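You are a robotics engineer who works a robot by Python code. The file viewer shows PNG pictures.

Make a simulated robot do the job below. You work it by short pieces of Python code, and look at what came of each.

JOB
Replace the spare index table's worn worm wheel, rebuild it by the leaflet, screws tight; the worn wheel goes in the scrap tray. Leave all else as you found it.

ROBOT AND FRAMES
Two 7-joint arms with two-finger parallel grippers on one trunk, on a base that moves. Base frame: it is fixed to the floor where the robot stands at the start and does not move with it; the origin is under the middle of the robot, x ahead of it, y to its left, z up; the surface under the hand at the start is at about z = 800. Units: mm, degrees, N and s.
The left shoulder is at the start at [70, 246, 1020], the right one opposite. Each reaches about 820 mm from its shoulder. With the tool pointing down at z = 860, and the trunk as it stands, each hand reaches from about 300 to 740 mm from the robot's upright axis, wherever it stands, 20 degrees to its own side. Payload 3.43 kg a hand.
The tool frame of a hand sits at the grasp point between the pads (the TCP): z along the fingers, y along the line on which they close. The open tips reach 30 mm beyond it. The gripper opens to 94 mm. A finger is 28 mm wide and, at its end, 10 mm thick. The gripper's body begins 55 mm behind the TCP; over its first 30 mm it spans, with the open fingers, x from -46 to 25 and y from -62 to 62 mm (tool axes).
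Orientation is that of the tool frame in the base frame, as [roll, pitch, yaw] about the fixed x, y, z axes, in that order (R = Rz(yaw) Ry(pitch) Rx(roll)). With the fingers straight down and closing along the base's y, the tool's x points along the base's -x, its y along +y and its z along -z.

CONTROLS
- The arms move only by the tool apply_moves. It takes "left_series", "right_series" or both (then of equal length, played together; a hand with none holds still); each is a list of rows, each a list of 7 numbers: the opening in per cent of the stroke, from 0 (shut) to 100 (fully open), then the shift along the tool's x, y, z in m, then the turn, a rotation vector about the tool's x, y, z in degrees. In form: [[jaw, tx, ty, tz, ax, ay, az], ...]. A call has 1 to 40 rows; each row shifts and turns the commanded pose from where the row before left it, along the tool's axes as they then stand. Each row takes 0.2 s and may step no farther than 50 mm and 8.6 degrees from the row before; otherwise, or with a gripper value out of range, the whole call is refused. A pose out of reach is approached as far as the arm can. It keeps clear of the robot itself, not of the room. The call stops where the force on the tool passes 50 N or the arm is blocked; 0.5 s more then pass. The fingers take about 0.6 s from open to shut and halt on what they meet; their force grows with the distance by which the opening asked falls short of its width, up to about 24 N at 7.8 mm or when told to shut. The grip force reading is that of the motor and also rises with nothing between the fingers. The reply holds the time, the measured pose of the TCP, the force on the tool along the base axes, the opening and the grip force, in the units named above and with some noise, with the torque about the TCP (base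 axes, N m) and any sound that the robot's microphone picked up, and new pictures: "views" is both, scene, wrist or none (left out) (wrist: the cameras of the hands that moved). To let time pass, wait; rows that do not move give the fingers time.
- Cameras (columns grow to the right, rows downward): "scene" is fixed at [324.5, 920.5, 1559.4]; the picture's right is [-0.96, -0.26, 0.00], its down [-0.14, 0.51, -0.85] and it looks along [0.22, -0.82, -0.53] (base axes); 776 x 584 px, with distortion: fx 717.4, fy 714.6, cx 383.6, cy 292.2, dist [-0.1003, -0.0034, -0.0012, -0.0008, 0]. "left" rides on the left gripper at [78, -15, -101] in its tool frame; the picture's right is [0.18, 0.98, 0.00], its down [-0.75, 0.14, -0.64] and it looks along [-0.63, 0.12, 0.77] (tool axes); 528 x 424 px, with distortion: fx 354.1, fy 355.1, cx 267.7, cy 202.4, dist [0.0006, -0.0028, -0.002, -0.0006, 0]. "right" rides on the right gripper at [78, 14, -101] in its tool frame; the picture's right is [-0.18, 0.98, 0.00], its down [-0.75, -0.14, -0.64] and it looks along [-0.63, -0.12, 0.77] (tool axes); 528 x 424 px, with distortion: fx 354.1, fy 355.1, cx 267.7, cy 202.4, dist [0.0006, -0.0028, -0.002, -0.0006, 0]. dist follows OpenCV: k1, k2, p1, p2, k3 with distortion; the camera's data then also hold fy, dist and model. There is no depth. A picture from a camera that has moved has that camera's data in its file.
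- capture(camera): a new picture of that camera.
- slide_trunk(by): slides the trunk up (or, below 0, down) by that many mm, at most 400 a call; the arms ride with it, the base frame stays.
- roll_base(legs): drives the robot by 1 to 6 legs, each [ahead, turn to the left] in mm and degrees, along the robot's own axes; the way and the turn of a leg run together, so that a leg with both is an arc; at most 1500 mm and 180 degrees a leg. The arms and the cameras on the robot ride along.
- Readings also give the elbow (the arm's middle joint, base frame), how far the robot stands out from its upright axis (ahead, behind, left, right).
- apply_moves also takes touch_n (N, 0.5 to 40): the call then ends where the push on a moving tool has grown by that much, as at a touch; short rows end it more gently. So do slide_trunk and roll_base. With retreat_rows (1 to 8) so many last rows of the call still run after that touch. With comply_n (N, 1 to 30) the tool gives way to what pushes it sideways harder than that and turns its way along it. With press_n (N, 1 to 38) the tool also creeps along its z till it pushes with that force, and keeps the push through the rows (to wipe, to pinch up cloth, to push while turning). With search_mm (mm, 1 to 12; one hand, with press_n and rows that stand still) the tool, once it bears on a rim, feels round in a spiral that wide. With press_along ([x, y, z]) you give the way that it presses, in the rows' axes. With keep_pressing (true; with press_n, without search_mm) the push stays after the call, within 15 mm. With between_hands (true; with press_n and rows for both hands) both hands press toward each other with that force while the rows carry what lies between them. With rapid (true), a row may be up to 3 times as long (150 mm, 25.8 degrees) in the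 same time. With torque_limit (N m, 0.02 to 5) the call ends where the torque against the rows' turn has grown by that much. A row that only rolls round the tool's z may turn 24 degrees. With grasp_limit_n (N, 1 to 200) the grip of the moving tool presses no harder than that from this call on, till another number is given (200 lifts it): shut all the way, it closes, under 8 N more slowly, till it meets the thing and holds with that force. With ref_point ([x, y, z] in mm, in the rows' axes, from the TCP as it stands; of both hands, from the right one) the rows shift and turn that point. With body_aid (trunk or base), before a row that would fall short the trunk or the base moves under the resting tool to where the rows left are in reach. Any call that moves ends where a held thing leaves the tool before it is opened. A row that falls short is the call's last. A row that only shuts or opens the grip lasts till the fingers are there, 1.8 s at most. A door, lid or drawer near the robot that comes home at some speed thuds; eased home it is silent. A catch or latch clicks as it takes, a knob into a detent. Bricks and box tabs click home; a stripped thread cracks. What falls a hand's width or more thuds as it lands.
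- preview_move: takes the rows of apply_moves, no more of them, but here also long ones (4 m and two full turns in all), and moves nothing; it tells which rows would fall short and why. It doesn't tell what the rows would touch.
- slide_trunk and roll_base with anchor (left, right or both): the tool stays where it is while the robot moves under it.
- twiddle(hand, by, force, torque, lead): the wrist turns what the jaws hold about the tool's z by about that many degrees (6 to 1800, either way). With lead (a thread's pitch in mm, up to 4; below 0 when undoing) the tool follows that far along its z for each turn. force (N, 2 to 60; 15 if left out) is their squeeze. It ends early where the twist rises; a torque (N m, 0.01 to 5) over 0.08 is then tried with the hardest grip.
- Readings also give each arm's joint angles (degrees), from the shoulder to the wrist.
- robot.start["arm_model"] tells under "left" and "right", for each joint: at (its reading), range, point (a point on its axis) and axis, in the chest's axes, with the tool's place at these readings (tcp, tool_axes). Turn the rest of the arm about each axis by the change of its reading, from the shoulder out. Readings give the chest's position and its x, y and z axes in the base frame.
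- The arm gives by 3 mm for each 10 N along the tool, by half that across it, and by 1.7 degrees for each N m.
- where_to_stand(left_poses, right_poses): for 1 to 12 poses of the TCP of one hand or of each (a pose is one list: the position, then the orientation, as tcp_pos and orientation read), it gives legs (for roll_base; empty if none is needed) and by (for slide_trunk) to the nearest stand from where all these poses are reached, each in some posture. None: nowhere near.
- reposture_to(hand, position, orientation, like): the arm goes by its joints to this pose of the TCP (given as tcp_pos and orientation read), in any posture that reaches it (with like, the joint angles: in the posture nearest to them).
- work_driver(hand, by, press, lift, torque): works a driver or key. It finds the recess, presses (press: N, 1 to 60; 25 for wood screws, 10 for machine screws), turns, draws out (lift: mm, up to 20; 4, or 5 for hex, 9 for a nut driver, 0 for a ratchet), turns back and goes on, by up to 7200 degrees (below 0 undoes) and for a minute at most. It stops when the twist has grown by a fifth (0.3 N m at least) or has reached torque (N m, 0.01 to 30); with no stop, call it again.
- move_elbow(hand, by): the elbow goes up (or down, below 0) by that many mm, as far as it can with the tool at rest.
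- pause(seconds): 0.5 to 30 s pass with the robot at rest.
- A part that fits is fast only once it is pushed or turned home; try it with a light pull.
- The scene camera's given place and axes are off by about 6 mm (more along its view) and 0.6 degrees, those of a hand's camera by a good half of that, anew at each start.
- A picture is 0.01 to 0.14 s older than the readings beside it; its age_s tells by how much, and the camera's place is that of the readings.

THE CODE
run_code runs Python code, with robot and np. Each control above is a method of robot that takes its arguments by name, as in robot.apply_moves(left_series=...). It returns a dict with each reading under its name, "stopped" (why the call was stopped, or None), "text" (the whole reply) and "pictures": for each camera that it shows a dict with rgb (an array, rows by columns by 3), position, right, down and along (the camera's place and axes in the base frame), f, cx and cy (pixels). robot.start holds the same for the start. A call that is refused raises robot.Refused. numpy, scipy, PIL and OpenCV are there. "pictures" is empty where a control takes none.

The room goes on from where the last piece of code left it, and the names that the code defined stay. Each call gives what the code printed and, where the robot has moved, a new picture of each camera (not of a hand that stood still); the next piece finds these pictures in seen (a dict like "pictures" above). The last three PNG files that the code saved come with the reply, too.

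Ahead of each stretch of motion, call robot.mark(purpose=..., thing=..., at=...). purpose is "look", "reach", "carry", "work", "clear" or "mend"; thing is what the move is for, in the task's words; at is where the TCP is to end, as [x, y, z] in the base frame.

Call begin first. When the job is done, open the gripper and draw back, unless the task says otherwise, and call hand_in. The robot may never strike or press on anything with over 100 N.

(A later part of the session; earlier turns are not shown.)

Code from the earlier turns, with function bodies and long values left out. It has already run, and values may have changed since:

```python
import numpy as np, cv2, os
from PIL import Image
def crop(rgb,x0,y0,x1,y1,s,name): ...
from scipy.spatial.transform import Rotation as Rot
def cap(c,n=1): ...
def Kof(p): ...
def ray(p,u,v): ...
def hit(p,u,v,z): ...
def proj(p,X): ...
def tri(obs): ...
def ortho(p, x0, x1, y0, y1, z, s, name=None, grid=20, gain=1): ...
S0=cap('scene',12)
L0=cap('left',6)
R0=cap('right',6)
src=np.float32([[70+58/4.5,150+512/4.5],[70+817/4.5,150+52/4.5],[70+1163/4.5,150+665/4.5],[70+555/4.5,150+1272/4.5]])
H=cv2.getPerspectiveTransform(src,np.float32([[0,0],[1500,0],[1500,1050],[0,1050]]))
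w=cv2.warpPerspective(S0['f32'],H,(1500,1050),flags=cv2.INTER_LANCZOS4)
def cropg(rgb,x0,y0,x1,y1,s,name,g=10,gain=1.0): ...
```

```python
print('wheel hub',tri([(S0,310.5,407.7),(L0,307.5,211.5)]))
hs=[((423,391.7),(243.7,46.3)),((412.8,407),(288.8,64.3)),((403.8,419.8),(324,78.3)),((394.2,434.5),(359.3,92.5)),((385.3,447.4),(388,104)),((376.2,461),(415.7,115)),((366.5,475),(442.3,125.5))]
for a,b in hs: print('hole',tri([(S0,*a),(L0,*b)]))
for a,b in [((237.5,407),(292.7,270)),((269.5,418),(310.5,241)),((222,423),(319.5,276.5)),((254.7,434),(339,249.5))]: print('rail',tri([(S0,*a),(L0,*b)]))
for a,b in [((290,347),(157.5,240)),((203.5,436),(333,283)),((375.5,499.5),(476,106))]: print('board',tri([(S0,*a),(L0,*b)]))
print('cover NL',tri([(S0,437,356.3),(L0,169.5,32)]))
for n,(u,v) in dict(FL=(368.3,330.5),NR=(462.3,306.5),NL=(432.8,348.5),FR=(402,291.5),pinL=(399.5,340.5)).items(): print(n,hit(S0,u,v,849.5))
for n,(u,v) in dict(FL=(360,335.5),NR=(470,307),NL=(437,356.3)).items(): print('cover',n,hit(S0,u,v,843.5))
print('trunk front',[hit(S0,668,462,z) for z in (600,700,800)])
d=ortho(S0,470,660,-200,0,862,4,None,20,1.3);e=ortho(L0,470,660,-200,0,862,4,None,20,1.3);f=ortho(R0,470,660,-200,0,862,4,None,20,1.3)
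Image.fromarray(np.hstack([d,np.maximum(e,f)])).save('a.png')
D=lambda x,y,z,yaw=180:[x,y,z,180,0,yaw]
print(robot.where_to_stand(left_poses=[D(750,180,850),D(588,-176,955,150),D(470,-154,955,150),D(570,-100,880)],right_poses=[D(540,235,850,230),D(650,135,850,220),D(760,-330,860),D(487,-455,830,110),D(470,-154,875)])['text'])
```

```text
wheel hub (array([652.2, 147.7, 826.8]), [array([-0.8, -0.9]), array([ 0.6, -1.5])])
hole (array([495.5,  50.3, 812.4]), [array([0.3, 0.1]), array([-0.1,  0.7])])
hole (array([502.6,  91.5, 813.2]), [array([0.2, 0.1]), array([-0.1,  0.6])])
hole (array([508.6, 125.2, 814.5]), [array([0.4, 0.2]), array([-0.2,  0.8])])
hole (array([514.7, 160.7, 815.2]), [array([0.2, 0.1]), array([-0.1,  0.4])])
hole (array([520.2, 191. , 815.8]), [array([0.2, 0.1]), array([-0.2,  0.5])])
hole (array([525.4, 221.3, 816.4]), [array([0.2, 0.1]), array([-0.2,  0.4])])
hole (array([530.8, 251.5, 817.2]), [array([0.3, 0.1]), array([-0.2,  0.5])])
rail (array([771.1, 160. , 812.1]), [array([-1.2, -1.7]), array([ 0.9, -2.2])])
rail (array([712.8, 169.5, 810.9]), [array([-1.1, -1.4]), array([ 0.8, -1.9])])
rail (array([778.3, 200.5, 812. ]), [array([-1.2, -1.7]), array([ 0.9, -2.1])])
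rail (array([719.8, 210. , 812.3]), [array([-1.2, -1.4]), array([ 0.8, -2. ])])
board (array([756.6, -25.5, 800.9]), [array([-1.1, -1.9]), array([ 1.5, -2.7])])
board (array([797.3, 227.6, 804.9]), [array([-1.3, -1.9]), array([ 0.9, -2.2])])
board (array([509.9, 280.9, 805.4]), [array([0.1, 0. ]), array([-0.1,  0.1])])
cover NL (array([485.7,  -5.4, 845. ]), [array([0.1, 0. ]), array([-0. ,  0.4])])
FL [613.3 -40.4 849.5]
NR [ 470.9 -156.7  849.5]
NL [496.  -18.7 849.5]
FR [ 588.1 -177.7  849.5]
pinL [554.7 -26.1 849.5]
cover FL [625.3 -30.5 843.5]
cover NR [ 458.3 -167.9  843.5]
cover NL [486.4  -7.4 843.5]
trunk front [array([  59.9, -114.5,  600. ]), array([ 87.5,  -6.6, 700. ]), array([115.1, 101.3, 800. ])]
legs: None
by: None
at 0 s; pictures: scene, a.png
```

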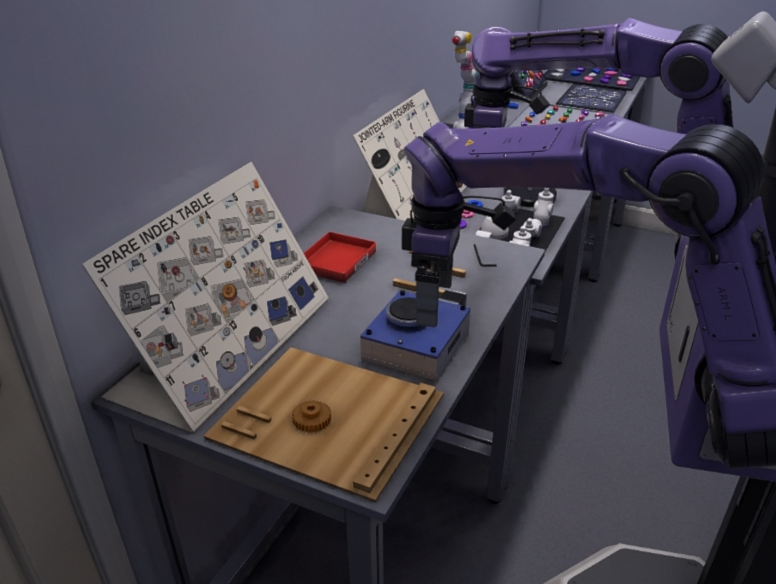

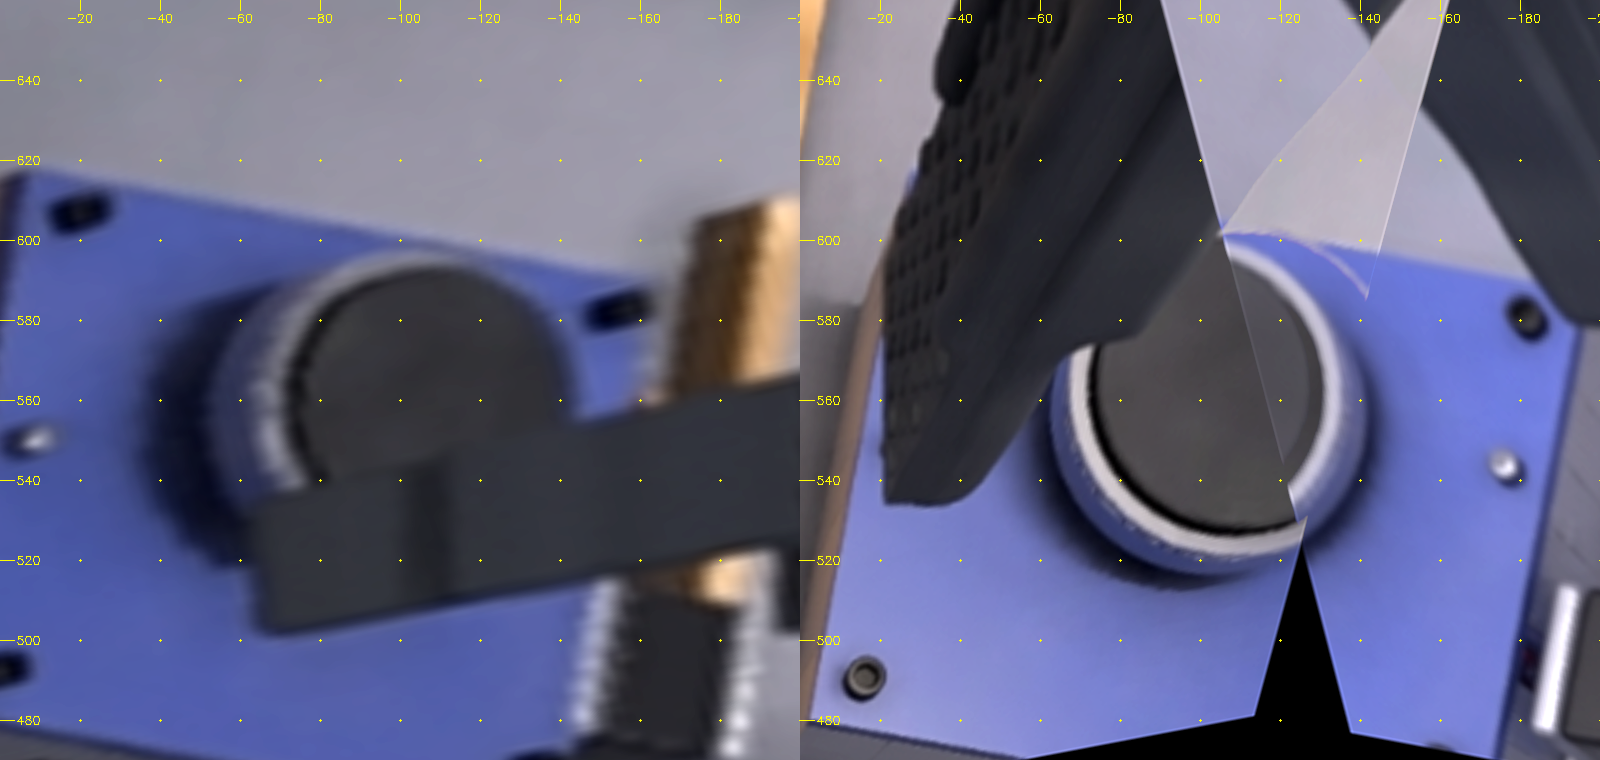

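```python
from scipy.optimize import least_squares
AM=robot.start['arm_model']
def fk(h,q,chest=np.array([0,0,1020.]),Rc=np.eye(3),full=False):
    m=AM[h];R=np.eye(3);t=np.zeros(3);pts=[]
    for i in range(7):
        a=np.array(m['axis'][i],float);a/=np.linalg.norm(a);p=np.array(m['point'][i],float)
        pts.append(chest+Rc@(R@p+t))
        Ri=Rot.from_rotvec(a*np.radians(q[i]-m['at'][i])).as_matrix()
        t=R@(p-Ri@p)+t;R=R@Ri
    P=chest+Rc@(R@np.array(m['tcp'])+t);RR=Rc@R@np.array(m['tool_axes']).T
    return (P,RR,pts) if full else (P,RR)
def Rdown(yaw): return Rot.from_euler('xyz',[180,0,yaw],degrees=True).as_matrix()
def ik(h,P,R,q0=None,chest=np.array([0,0,1020.]),Rc=np.eye(3)):
    m=AM[h];q0=np.array(m['at'] if q0 is None else q0,float);lo,hi=np.array(m['range']).T
    def f(q):
        p,r=fk(h,q,chest,Rc);return np.r_[p-P,200*Rot.from_matrix(r@R.T).as_rotvec(),.01*(q-q0)]
    s=least_squares(f,np.clip(q0,lo+2.1,hi-2.1),bounds=(lo+2,hi-2));return s.x,np.linalg.norm(s.fun[:6])
for dx in (150,200):
  ch=np.array([dx,0,1020.]);print('dx',dx)
  for h,ps in (('left',[(750,180,850,180),(588,-176,955,150),(470,-154,955,150),(570,-100,880,150)]),('right',[(531,251,850,230),(515,161,850,230),(496,50,850,230),(650,147,850,220),(760,-330,860,180),(487,-455,830,110),(470,-154,875,180)])):
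    for p in ps:
        q,e=ik(h,np.array(p[:3]),Rdown(p[3]),chest=ch);print(h,p,q,round(e,1))
for L,R in (([D(750,180,850),D(588,-176,955,150),D(470,-154,955,150),D(570,-100,880)],None),(None,[D(531,251,850,230),D(650,147,850,220),D(760,-330,860),D(487,-455,830,110),D(470,-154,875)]),([D(750,180,850),D(588,-176,955,150),D(470,-154,955,150),D(570,-100,880)],[D(650,147,850,220),D(760,-330,860),D(487,-455,830,110),D(470,-154,875)])):
    kw={}
    if L: kw['left_poses']=L
    if R: kw['right_poses']=R
    print(robot.where_to_stand(**kw)['text'])
```

```text
dx 150
left (750, 180, 850, 180) [131.    2.5  14.2  74.    4.7 -69.2  34.2] 0.0
left (588, -176, 955, 150) [129.8 -21.   62.1  58.4  -6.2 -96.5  63.8] 0.0
left (470, -154, 955, 150) [162.1 -21.   56.7  88.8  16.9 -75.7  52.2] 0.0
left (570, -100, 880, 150) [147.8 -21.   41.8  86.8   9.1 -66.1  38.4] 0.0
right (531, 251, 850, 230) [  93.6  -21.    90.    66.   -54.6 -103.1   69.2] 24.4
right (515, 161, 850, 230) [135.5 -21.   56.8  84.3 -13.  -68.2  42. ] 0.0
right (496, 50, 850, 230) [163.  -21.   43.  110.6  17.4 -49.9   6.8] 0.0
right (650, 147, 850, 220) [116.1 -21.   52.8  54.1 -15.5 -86.1  43.5] 0.0
right (760, -330, 860, 180) [129.   -2.3 -17.7  69.4  37.5 -73.4   2.7] 0.0
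right (487, -455, 830, 110) [150.5  -3.8 -43.  125.9  48.4 -46.2  14.6] 0.0
right (470, -154, 875, 180) [168.   23.8  27.6 140.4 -23.8 -54.   67.8] 0.0
dx 200
left (750, 180, 850, 180) [139.8   3.5  13.6  89.8   2.  -61.   33.8] 0.0
left (588, -176, 955, 150) [141.7 -21.   59.2  70.9   1.5 -87.1  61.4] 0.0
left (470, -154, 955, 150) [168.  -19.3  62.3  95.5  18.1 -73.   55.3] 0.0
left (570, -100, 880, 150) [155.4 -20.5  46.4  96.5  10.5 -61.2  39.7] 0.0
right (531, 251, 850, 230) [  94.3  -21.    90.    73.7  -53.9 -103.    76.9] 21.8
right (515, 161, 850, 230) [140.8 -21.   60.9  92.4 -13.5 -63.9  46.5] 0.0
right (496, 50, 850, 230) [168.  -18.6  50.1 118.2  15.8 -46.5  11.8] 0.0
right (650, 147, 850, 220) [127.2 -21.   49.9  69.4 -10.3 -75.6  43.2] 0.0
right (760, -330, 860, 180) [138.   -4.3 -17.7  85.9  35.8 -65.1  -3.4] 0.0
right (487, -455, 830, 110) [155.   -3.5 -47.4 134.   46.9 -42.3   6.8] 0.0
right (470, -154, 875, 180) [168.   23.6  32.  142.  -17.7 -59.9  71.4] 27.8
legs: [[0.0, -18.4], [237.2, 0.0], [0.0, 18.4]]
by: 0.0
legs: [[0.0, 45.0], [106.1, 0.0], [0.0, -15.0]]
by: -100.0
legs: [[0.0, 18.4], [237.2, 0.0], [0.0, -33.4]]
by: 200.0
at 0 s; pictures: scene
```

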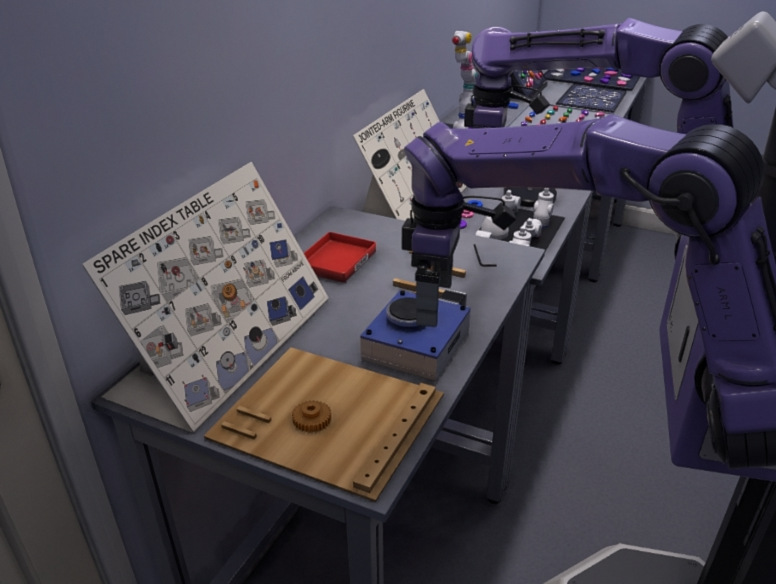

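```python
TH=-10.7
Rb=Rot.from_euler('z',TH,degrees=True).as_matrix()
def B(u,v,z): return Rb@np.array([u,v,z],float)
def toB(P): return Rb.T@np.array(P,float)
for dx,dz in ((130,0),(130,120),(150,60)):
  ch=B(dx,0,1020+dz);print('dx',dx,dz)
  for h,ps in (('left',[(698,320,850,180),(610,-64,955,150),(492,-65,955,150),(492,-65,875,150),(491,73,955,180),(568,3,880,150),(475,254,850,180),(475,346,850,180),(475,218,920,180)]),('right',[(795,-183,860,180),(563,-356,830,110),(568,3,875,180),(629,-206,850,180)])):
    for p in ps:
        q,e=ik(h,B(*p[:3]),Rdown(p[3]+TH),chest=ch,Rc=Rb);print(h,p,q,round(e,1))
print(toB(hit(R0,247,224,822)),toB(hit(R0,355,224,822)),toB(hit(S0,375.5,241.5,822)),toB(hit(S0,330,232.5,822)))
print('leaflet',[toB(hit(S0,*p,797)) for p in ((193.3,432.6),(328.4,297.8))])
```

```text
dx 130 0
left (698, 320, 850, 180) [138.   18.7   6.7  84.1  -4.5 -65.5  23.1] 0.0
left (610, -64, 955, 150) [147.2 -15.9  37.   75.9  14.6 -81.8  35.7] 0.0
left (492, -65, 955, 150) [163.6 -10.5  47.7 100.8  13.7 -71.3  41. ] 0.0
left (492, -65, 875, 150) [157.3 -15.7  45.7 104.8   7.4 -56.8  37.7] 0.0
left (491, 73, 955, 180) [168.   12.   38.7 121.   -0.9 -68.7  66.7] 0.0
left (568, 3, 880, 150) [150.7  -7.8  35.4 101.    2.3 -60.1  29.6] 0.0
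left (475, 254, 850, 180) [168.   49.7  11.4 139.3 -45.4 -69.3  69.6] 0.0
left (475, 346, 850, 180) [168.   -3.2 -21.4 135.7  23.3 -40.5 -20.5] 0.0
left (475, 218, 920, 180) [168.   51.3  27.6 136.2 -30.4 -84.3  78.2] 0.0
right (795, -183, 860, 180) [116.5 -12.5 -13.2  45.1  43.5 -86.7  24.9] 0.0
right (563, -356, 830, 110) [146.  -15.9 -28.1 116.8  54.7 -52.7  35.9] 0.0
right (568, 3, 875, 180) [157.6 -21.   27.4 100.3  24.7 -59.   43.5] 0.0
right (629, -206, 850, 180) [149.3 -19.6  -6.6 104.2  42.4 -57.    0.8] 0.0
dx 130 120
left (698, 320, 850, 180) [122.7  17.7   6.6  81.2  -9.  -50.4  18.3] 0.0
left (610, -64, 955, 150) [137.3 -20.3  33.   80.9   6.  -63.1  30.9] 0.0
left (492, -65, 955, 150) [153.4 -19.1  44.  105.4   4.7 -50.2  36.3] 0.0
left (492, -65, 875, 150) [138.7 -21.   41.9 103.7 -14.3 -40.8  45.6] 0.0
left (491, 73, 955, 180) [162.6  -8.9  29.6 125.9   8.4 -40.2  42.8] 0.0
left (568, 3, 880, 150) [136.8 -15.6  29.7 100.3  -5.6 -42.1  26.3] 0.0
left (475, 254, 850, 180) [146.1   4.7  -0.4 135.8 -16.6 -12.6  19.7] 0.0
left (475, 346, 850, 180) [148.7  18.6 -14.9 132.3 -27.1 -16.7  12.2] 0.0
left (475, 218, 920, 180) [161.3   4.7   7.  138.8  -9.6 -27.7  27.5] 0.0
right (795, -183, 860, 180) [102.8 -12.5 -15.2  41.2  40.7 -74.7  20.5] 0.0
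right (563, -356, 830, 110) [128.8  -8.4 -23.4 112.4  60.4 -35.1  22.7] 0.0
right (568, 3, 875, 180) [138.4 -21.   26.9  99.2   4.4 -41.   49.1] 0.0
right (629, -206, 850, 180) [131.9 -18.3  -6.5 101.4  41.5 -39.7  -7. ] 0.0
dx 150 60
left (698, 320, 850, 180) [134.3  18.9   5.1  89.7  -9.2 -54.2  20.8] 0.0
left (610, -64, 955, 150) [146.  -17.1  37.   84.5   9.5 -69.4  33.6] 0.0
left (492, -65, 955, 150) [161.4 -13.6  48.5 107.5   9.  -58.9  39.8] 0.0
left (492, -65, 875, 150) [153.8 -20.9  45.2 108.6   3.7 -45.3  36.8] 0.0
left (491, 73, 955, 180) [168.    4.5  35.9 128.2  -0.9 -53.1  59.4] 0.0
left (568, 3, 880, 150) [146.8 -11.4  34.3 105.9  -2.3 -48.3  28.7] 0.0
left (475, 254, 850, 180) [161.4  19.8   1.7 142.  -38.2 -31.5  46.3] 3.2
left (475, 346, 850, 180) [165.5  19.  -18.5 139.1 -25.5 -27.9  14.1] 0.0
left (475, 218, 920, 180) [168.   40.8  17.1 142.  -38.6 -63.6  70.8] 3.1
right (795, -183, 860, 180) [116.3 -14.9 -13.5  55.9  41.7 -73.8  17.8] 0.0
right (563, -356, 830, 110) [139.8 -12.5 -25.8 120.   58.5 -41.3  25.5] 0.0
right (568, 3, 875, 180) [151.6 -21.   29.6 105.   15.7 -46.9  45.3] 0.0
right (629, -206, 850, 180) [144.  -19.4  -5.  108.8  42.2 -45.2  -5.4] 0.0
[ 768.1 -274.9  822. ] [ 768.2 -128.6  822. ] [ 766.2 -266.3  822. ] [ 876.2 -260.2  822. ]
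leaflet [array([761.9, 368.9, 797. ]), array([765.7, -56.9, 797. ])]
at 0 s; pictures: none, as the robot has not moved
```

```python
ST={}
def upd(r,show=True):
    global ST
    ST=r
    if show:
        print('t',r.get('time_s'),'stopped:',r.get('stopped'))
        for h in ('left','right'):
            if h+'_tcp_pos' in r: print(h,r[h+'_tcp_pos'],r[h+'_orientation'],'F',r[h+'_ft_force'],'T',r[h+'_torque'],'w',r[h+'_grip_width'],r[h+'_grip_force'],'q',r[h+'_joint angles'])
    return r
robot.mark(purpose='reach',thing='spare index table',at=[616,-60,1030])
r=robot.roll_base(legs=[[40,-12],[95,0]]);print(r['text'])
r=robot.slide_trunk(by=100,anchor='both');print(r['text']);upd(r,False)
```

```text
time_s: 2.5
left_tcp_pos: [612.8, -58.8, 1029.3]
left_orientation: [-180.0, 0.1, 168.0]
left_ft_force: [-1.2, -0.8, 0.9]
left_torque: [0.0, -0.03, -0.04]
left_grip_width: 93.8
left_grip_force: 0.1
left_joint angles: [161.8, -3.3, 26.3, 88.7, 20.3, -87.5, 53.2]
left_elbow: [356.9, 148.3, 1285.2]
right_tcp_pos: [513.6, -450.0, 1069.5]
right_orientation: [-179.9, -0.1, 168.0]
right_ft_force: [0.0, 0.0, -0.4]
right_torque: [0.02, 0.02, -0.01]
right_grip_width: 94.1
right_grip_force: 0.0
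right_joint angles: [169.6, -6.9, -20.3, 94.4, 38.3, -93.6, 6.9]
right_elbow: [233.2, -273.1, 1293.9]
trunk travel left (down, up): [-600.0, 240.0]
robot x, y, heading: [130.8, -24.7, -11.8]
stands out: [538.0, 272.0, 309.0, 399.0]
chest position: [130.6, -24.1, 1021.0]
chest axes: [[0.9781, -0.2082, 0.0006], [0.2082, 0.9781, 0.0001], [-0.0006, 0.0, 1.0]]
time_s: 4.5
left_tcp_pos: [615.3, -58.0, 1028.2]
left_orientation: [179.9, 0.0, 168.0]
left_ft_force: [-0.6, -0.4, -0.3]
left_torque: [0.01, -0.03, -0.01]
left_grip_width: 93.8
left_grip_force: 0.1
left_joint angles: [155.8, -5.8, 24.7, 97.4, 12.9, -68.5, 46.8]
left_elbow: [382.9, 132.7, 1370.3]
right_tcp_pos: [515.2, -450.1, 1068.7]
right_orientation: [-179.9, -0.1, 168.0]
right_ft_force: [0.7, -0.1, 0.5]
right_torque: [-0.01, -0.01, -0.02]
right_grip_width: 94.1
right_grip_force: 0.0
right_joint angles: [164.0, -7.3, -19.6, 105.4, 34.0, -73.5, -3.1]
right_elbow: [259.2, -275.0, 1391.1]
trunk travel left (down, up): [-700.0, 140.0]
robot x, y, heading: [130.8, -24.7, -11.8]
stands out: [539.0, 272.0, 309.0, 399.0]
chest position: [131.4, -23.7, 1120.1]
chest axes: [[0.9781, -0.2082, -0.0002], [0.2082, 0.9781, 0.0001], [0.0001, -0.0002, 1.0]]
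at 5 s; pictures: scene, right, left
```

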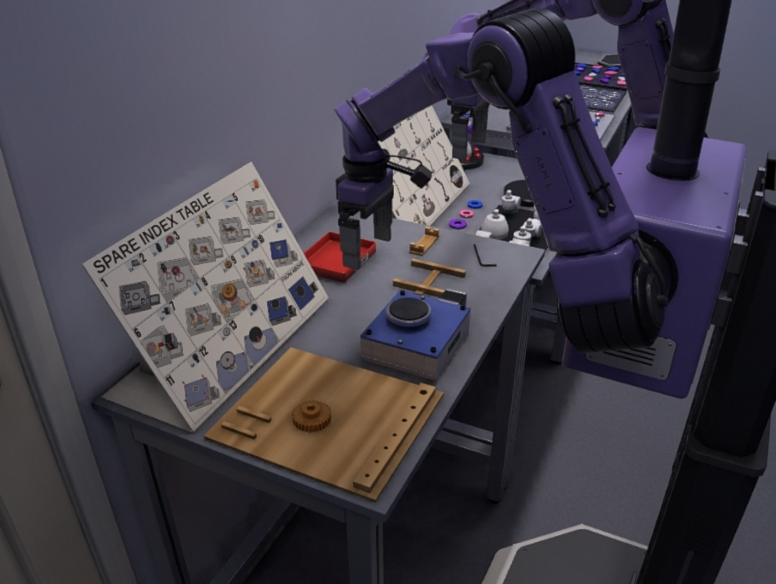

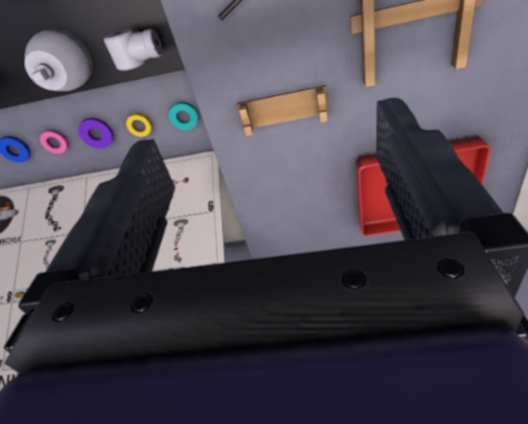

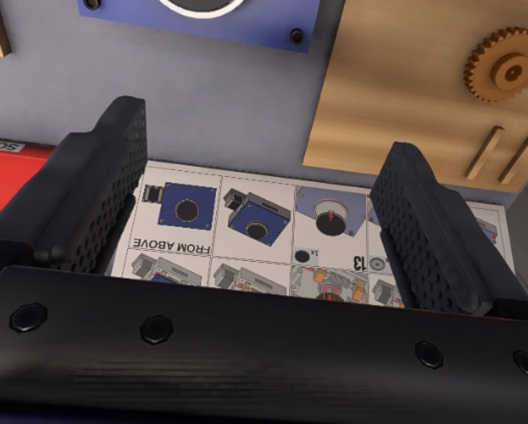

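```python
r=robot.capture(camera='left');print(r['text']);print(r.keys())
for i in range(4):
    r=robot.capture(camera='left');print(r['pictures']['left']['position'],np.round(r['pictures']['left']['along']*1000,1),r.get('left_tcp_pos'),r.get('left_orientation'))
S1=cap('scene',12);L1=cap('left',6);R1=cap('right',6)
cropg(S1['rgb'],345,220,505,385,7,'a.png',10,1.5)
a=cv2.rotate(L1['rgb'],cv2.ROTATE_180);cropg(a,0,100,430,280,3.5,'b.png',50,1.2)
cropg(L1['rgb'],430,10,528,110,9,'c.png',10,1.4)
```

```text
taken
dict_keys(['stopped', 'text', 'taken', 'pictures'])
[ 534.   -56.5 1129.9] [ 641.7  -14.  -766.8] None None
[ 534.   -56.5 1129.9] [ 641.7  -14.  -766.8] None None
[ 534.   -56.5 1129.9] [ 641.7  -14.  -766.8] None None
[ 534.   -56.5 1129.9] [ 641.7  -14.  -766.8] None None
at 5 s; pictures: a.png, b.png, c.png
```

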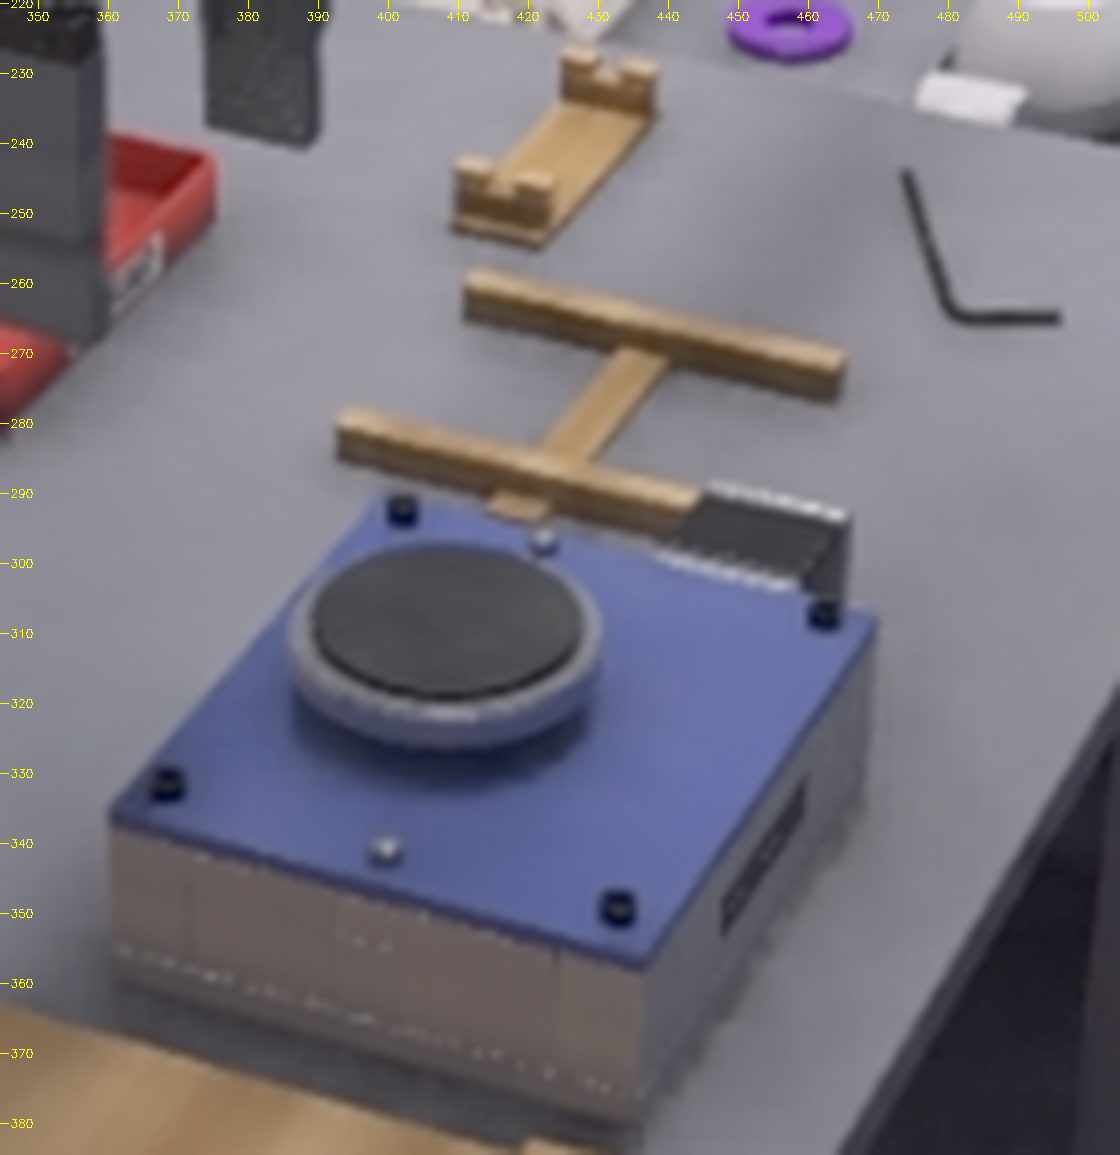

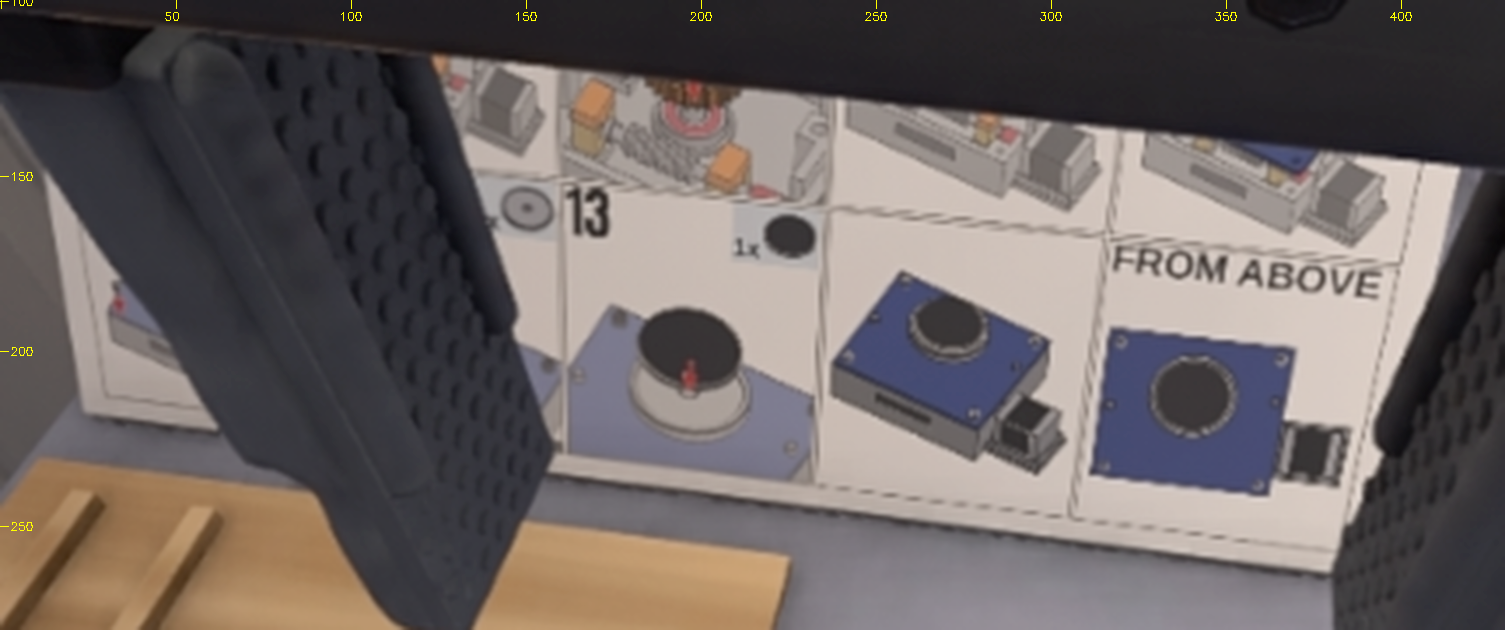

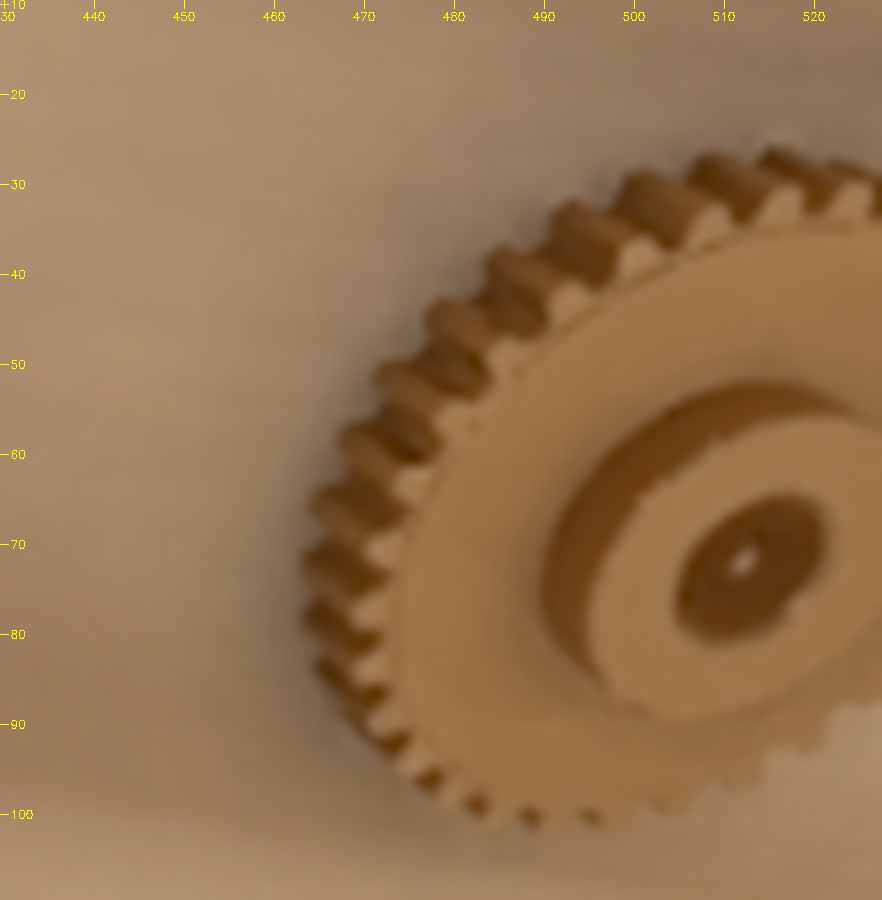

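```python
from scipy.spatial.transform import Slerp
def eul(R): return Rot.from_matrix(R).as_euler('xyz',degrees=True)
def Reul(e): return Rot.from_euler('xyz',e,degrees=True).as_matrix()
def Rv(v): return Rot.from_rotvec(np.radians(np.array(v,float))).as_matrix()
def rvd(R): return np.degrees(Rot.from_matrix(R).as_rotvec())
def camR(p):
    M=np.array([p['right'],p['down'],p['along']]).T;u,s,vt=np.linalg.svd(M);return u@vt
MLOG={'left':[],'right':[]}
def logmount(h,r,p):
    R=Reul(r[h+'_orientation']);MLOG[h].append(np.r_[R.T@(p['position']-np.array(r[h+'_tcp_pos'])),rvd(R.T@camR(p))])
for h,a,b in (('left',L0,L1),('right',R0,R1)):
    logmount(h,robot.start,a);logmount(h,ST,b);print(np.round(MLOG[h],2).tolist())
def mount(h):
    m=np.mean(MLOG[h],0);t=np.array([78,-14.6 if h=='left' else 14.4,-101.]);return t,Rv(m[3:])
def pose(h,p=None):
    if p is None: p=robot.capture(camera=h)['pictures'][h]
    t,Rm=mount(h);R=camR(p)@Rm.T;return p['position']-R@t,R
JAW={'left':100.,'right':100.}
def dense(P0,R0,j0,wps):
    Ps=[np.array(P0,float)];Rs=[R0];Js=[j0];Vs=[];Bs=[0]
    for w in wps:
        Ps.append(np.array(w.get('P',Ps[-1]),float));Rs.append(w.get('R',Rs[-1]));Js.append(w.get('jaw',Js[-1]));Vs.append(w.get('v',220));Bs.append(w.get('b',30))
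    n=len(Vs);sl=Slerp(np.arange(n+1),Rot.from_matrix(Rs));Ps=np.array(Ps)
    Ln=[max(np.linalg.norm(Ps[i+1]-Ps[i]),5.5*np.linalg.norm(rvd(Rs[i].T@Rs[i+1])),.3*abs(Js[i+1]-Js[i]),1e-3) for i in range(n)]
    lin=lambda s:np.array([np.interp(s,np.arange(n+1),Ps[:,k]) for k in range(3)]).T
    ss=np.linspace(0,n,200*n+1);X=lin(ss);Q=sl(ss).as_matrix();J=np.interp(ss,np.arange(n+1),Js)
    for i in range(1,n):
        a=min(.5,Bs[i]/Ln[i-1]);b=min(.5,Bs[i]/Ln[i])
        m=np.where((ss>=i-a)&(ss<=i+b))[0]
        if len(m)<3: continue
        t=np.linspace(0,1,len(m))[:,None];A=X[m[0]].copy();C=X[m[-1]].copy()
        X[m]=(1-t)**2*A+2*t*(1-t)*Ps[i]+t*t*C
        ra=rvd(Rs[i].T@Q[m[0]]);rc=rvd(Rs[i].T@Q[m[-1]]);Q[m]=Rs[i]@Rv((1-t)**2*ra+t*t*rc)
    seg=np.minimum(ss[:-1].astype(int),n-1)
    ds=np.maximum.reduce([np.linalg.norm(np.diff(X,axis=0),axis=1),5.5*np.linalg.norm(rvd(np.transpose(Q[:-1],(0,2,1))@Q[1:]),axis=1),.3*abs(np.diff(J)),np.full(len(seg),1e-5)])
    v=np.r_[np.array(Vs,float)[seg],0];v[0]=0;acc=450
    for i in range(1,len(v)): v[i]=min(v[i],np.sqrt(v[i-1]**2+2*acc*ds[i-1]))
    for i in range(len(v)-2,-1,-1): v[i]=min(v[i],np.sqrt(v[i+1]**2+2*acc*ds[i]))
    T=np.r_[0,np.cumsum(2*ds/(v[:-1]+v[1:]))]
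    return T,X,Q,J
def rows_of(d,N):
    T,X,Q,J=d;tt=np.linspace(0,T[-1],N+1)
    Xs=np.array([np.interp(tt,T,X[:,k]) for k in range(3)]).T;Qs=Slerp(T,Rot.from_matrix(Q))(np.clip(tt,0,T[-1])).as_matrix();Js=np.interp(tt,T,J)
    return [[float(np.clip(Js[i+1],0,100)),*map(float,Qs[i].T@(Xs[i+1]-Xs[i])/1000),*map(float,rvd(Qs[i].T@Qs[i+1]))] for i in range(N)]
CMD={'left':None,'right':None}
def build(left=None,right=None,frm=None,hold=0):
    ds={}
    for h,w in (('left',left),('right',right)):
        if w:
            P0,R0=(frm or {}).get(h) or pose(h);ds[h]=dense(P0,R0,JAW[h],w)
    N=max(int(np.ceil(d[0][-1]/.2)) for d in ds.values());out={}
    for h,d in ds.items():
        rw=rows_of(d,N);rw+=[[rw[-1][0],0,0,0,0,0,0]]*hold;out[h+'_series']=rw
    return out,ds
def go(left=None,right=None,frm=None,hold=0,preview=False,show=True,**kw):
    out,ds=build(left,right,frm,hold)
    if preview:
        r=robot.preview_move(**out);print(len(list(out.values())[0]),'rows:',r['text']);return r
    r=robot.apply_moves(**out,**kw);upd(r,False)
    if show: print('t',r['time_s'],'stopped:',r['stopped'],{k:r[k] for k in r if 'sound' in k or 'heard' in k or 'short' in k})
    for h,d in ds.items():
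        JAW[h]=out[h+'_series'][-1][0];CMD[h]=(d[1][-1],d[2][-1]);p=robot.capture(camera=h)['pictures'][h];logmount(h,r,p);P,R=pose(h,p)
        if show: print(h,'at',P,eul(R),'err',P-d[1][-1],np.round(rvd(R@d[2][-1].T),2).tolist(),'read',r[h+'_tcp_pos'],'F',r[h+'_ft_force'],'T',r[h+'_torque'],'w',r[h+'_grip_width'],r[h+'_grip_force'],'q',r[h+'_joint angles'])
    return r
W=lambda P=None,R=None,**k:{**({} if P is None else {'P':np.array(P,float)}),**({} if R is None else {'R':R}),**k}
KA=np.array([499.8,-494.]);KB=np.array([440.9,-416.1]);KC=np.array([472.5,-407.])
dk=(KA-KC)/np.linalg.norm(KA-KC);G=KC+64*dk;yawk=np.degrees(np.arctan2(-dk[1],-dk[0]));print(G,yawk)
CH=np.array(ST['chest position']);RC=np.array(ST['chest axes']).T
def Rrob(e): return Rv([0,0,-11.8])@e
def Prob(x,y,z): return Rv([0,0,-11.8])@np.array([x,y,0.])+np.array([131,-24.5,z])
for roll in (45,55):
  for yw in (0,20):
    Rl=Rrob(Rv([0,0,yw])@Rv([-roll,0,0])@Rdown(180));Pl=Prob(400,-20,1020);d=Rl[:,2]
    ql,e=ik('left',Pl,Rl,ST['left_joint angles'],CH,RC)
    for sg in (-1,1):
        zr=Rl[:,1];xr=sg*d;Rr=np.array([xr,np.cross(zr,xr),zr]).T;Pr=Pl+64*d-27*zr
        qr,e2=ik('right',Pr,Rr,ST['right_joint angles'],CH,RC);print(roll,yw,sg,ql,round(e,1),qr,round(e2,1))
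go(left=[W([557,-103,945],Rdown(169.3))],right=[W([*G,900],Rdown(yawk),jaw=45)],preview=True)
```

```text
[[79.8, -12.83, -100.02, -33.24, -27.6, 75.83], [79.84, -15.26, -101.73, -33.23, -27.56, 75.96]]
[[78.05, 13.14, -101.56, -29.0, -35.02, 96.23], [77.96, 14.17, -100.89, -29.17, -34.88, 96.04]]
[ 491.7 -468.1] 107.42149755444837
45 0 -1 [145.2  25.9  40.3 122.1  11.3 -27.9  23.3] 0.0 [161.9   1.6   5.7 127.4  75.9 -58.1  63.1] 0.0
45 0 1 [145.2  25.9  40.3 122.1  11.3 -27.9  23.3] 0.0 [151.6  39.   23.6 127.4  10.3 -35.9 -77.4] 0.0
45 20 -1 [153.8  21.1  37.9 130.5   7.9  -7.5  36.8] 0.0 [152.4  -1.4   5.8 111.8  69.  -75.7  66.1] 0.0
45 20 1 [153.8  21.1  37.9 130.5   7.9  -7.5  36.8] 0.0 [143.8  28.7  25.6 111.8  24.9 -59.4 -90.6] 0.0
55 0 -1 [135.7  35.9  44.7 124.1   8.9 -23.3  15.5] 0.0 [167.8  -7.4   6.4 126.3  72.2 -60.1  73.3] 0.0
55 0 1 [135.7  35.9  44.7 124.1   8.9 -23.3  15.5] 0.0 [158.5  28.9  22.4 126.3  11.3 -40.2 -69.5] 0.0
55 20 -1 [144.5  32.1  40.9 134.1  -3.8   2.8  32.6] 0.0 [158.4  -8.5   5.5 112.5  66.7 -74.5  70.2] 0.0
55 20 1 [144.5  32.1  40.9 134.1  -3.8   2.8  32.6] 0.0 [149.6  23.6  25.2 112.5  19.5 -59.1 -83. ] 0.0
11 rows: every row is in reach
at 5 s; pictures: scene
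```

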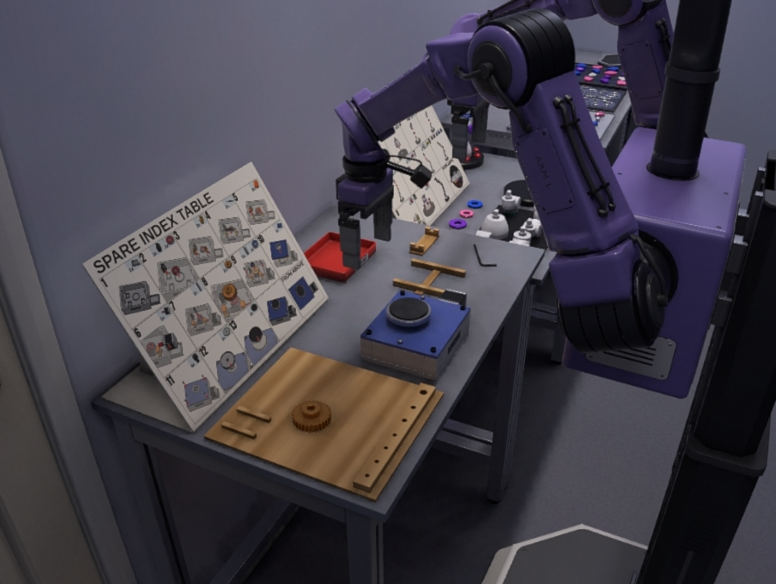

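```python
yawk=yawk+180
robot.mark(purpose='reach',thing='platter (left hand) and hex key (right hand)',at=[557,-103,940])
r=go(left=[W([557,-103,940],Rdown(169.3))],right=[W([*G,895],Rdown(yawk),jaw=45)])
L2=cap('left',6);R2=cap('right',6)
cropg(L2['rgb'],0,0,528,300,3,'a.png',20,1.2);cropg(R2['rgb'],100,0,440,300,4,'b.png',20,1.2)
```

```text
t 8.9 stopped: None {}
left at [ 557.3 -102.9  941.3] [179.9  -0.  169.1] err [0.3 0.1 1.3] [0.07, 0.01, -0.2] read [557.8, -104.6, 941.0] F [-0.4, 0.4, 0.6] T [-0.03, 0.03, -0.03] w 93.8 0.0 q [149.2, -11.5, 32.1, 103.8, 3.3, -52.1, 55.5]
right at [ 491.7 -467.3  896.3] [-180.     0.1  -72.8] err [-0.   0.8  1.3] [0.09, 0.02, -0.22] read [489.9, -466.9, 897.0] F [-0.3, 0.7, 0.8] T [0.0, 0.02, 0.02] w 42.6 0.1 q [151.9, 25.2, -6.6, 113.9, -20.0, -43.9, -100.4]
at 9 s; pictures: scene, right, left, a.png, b.png
```

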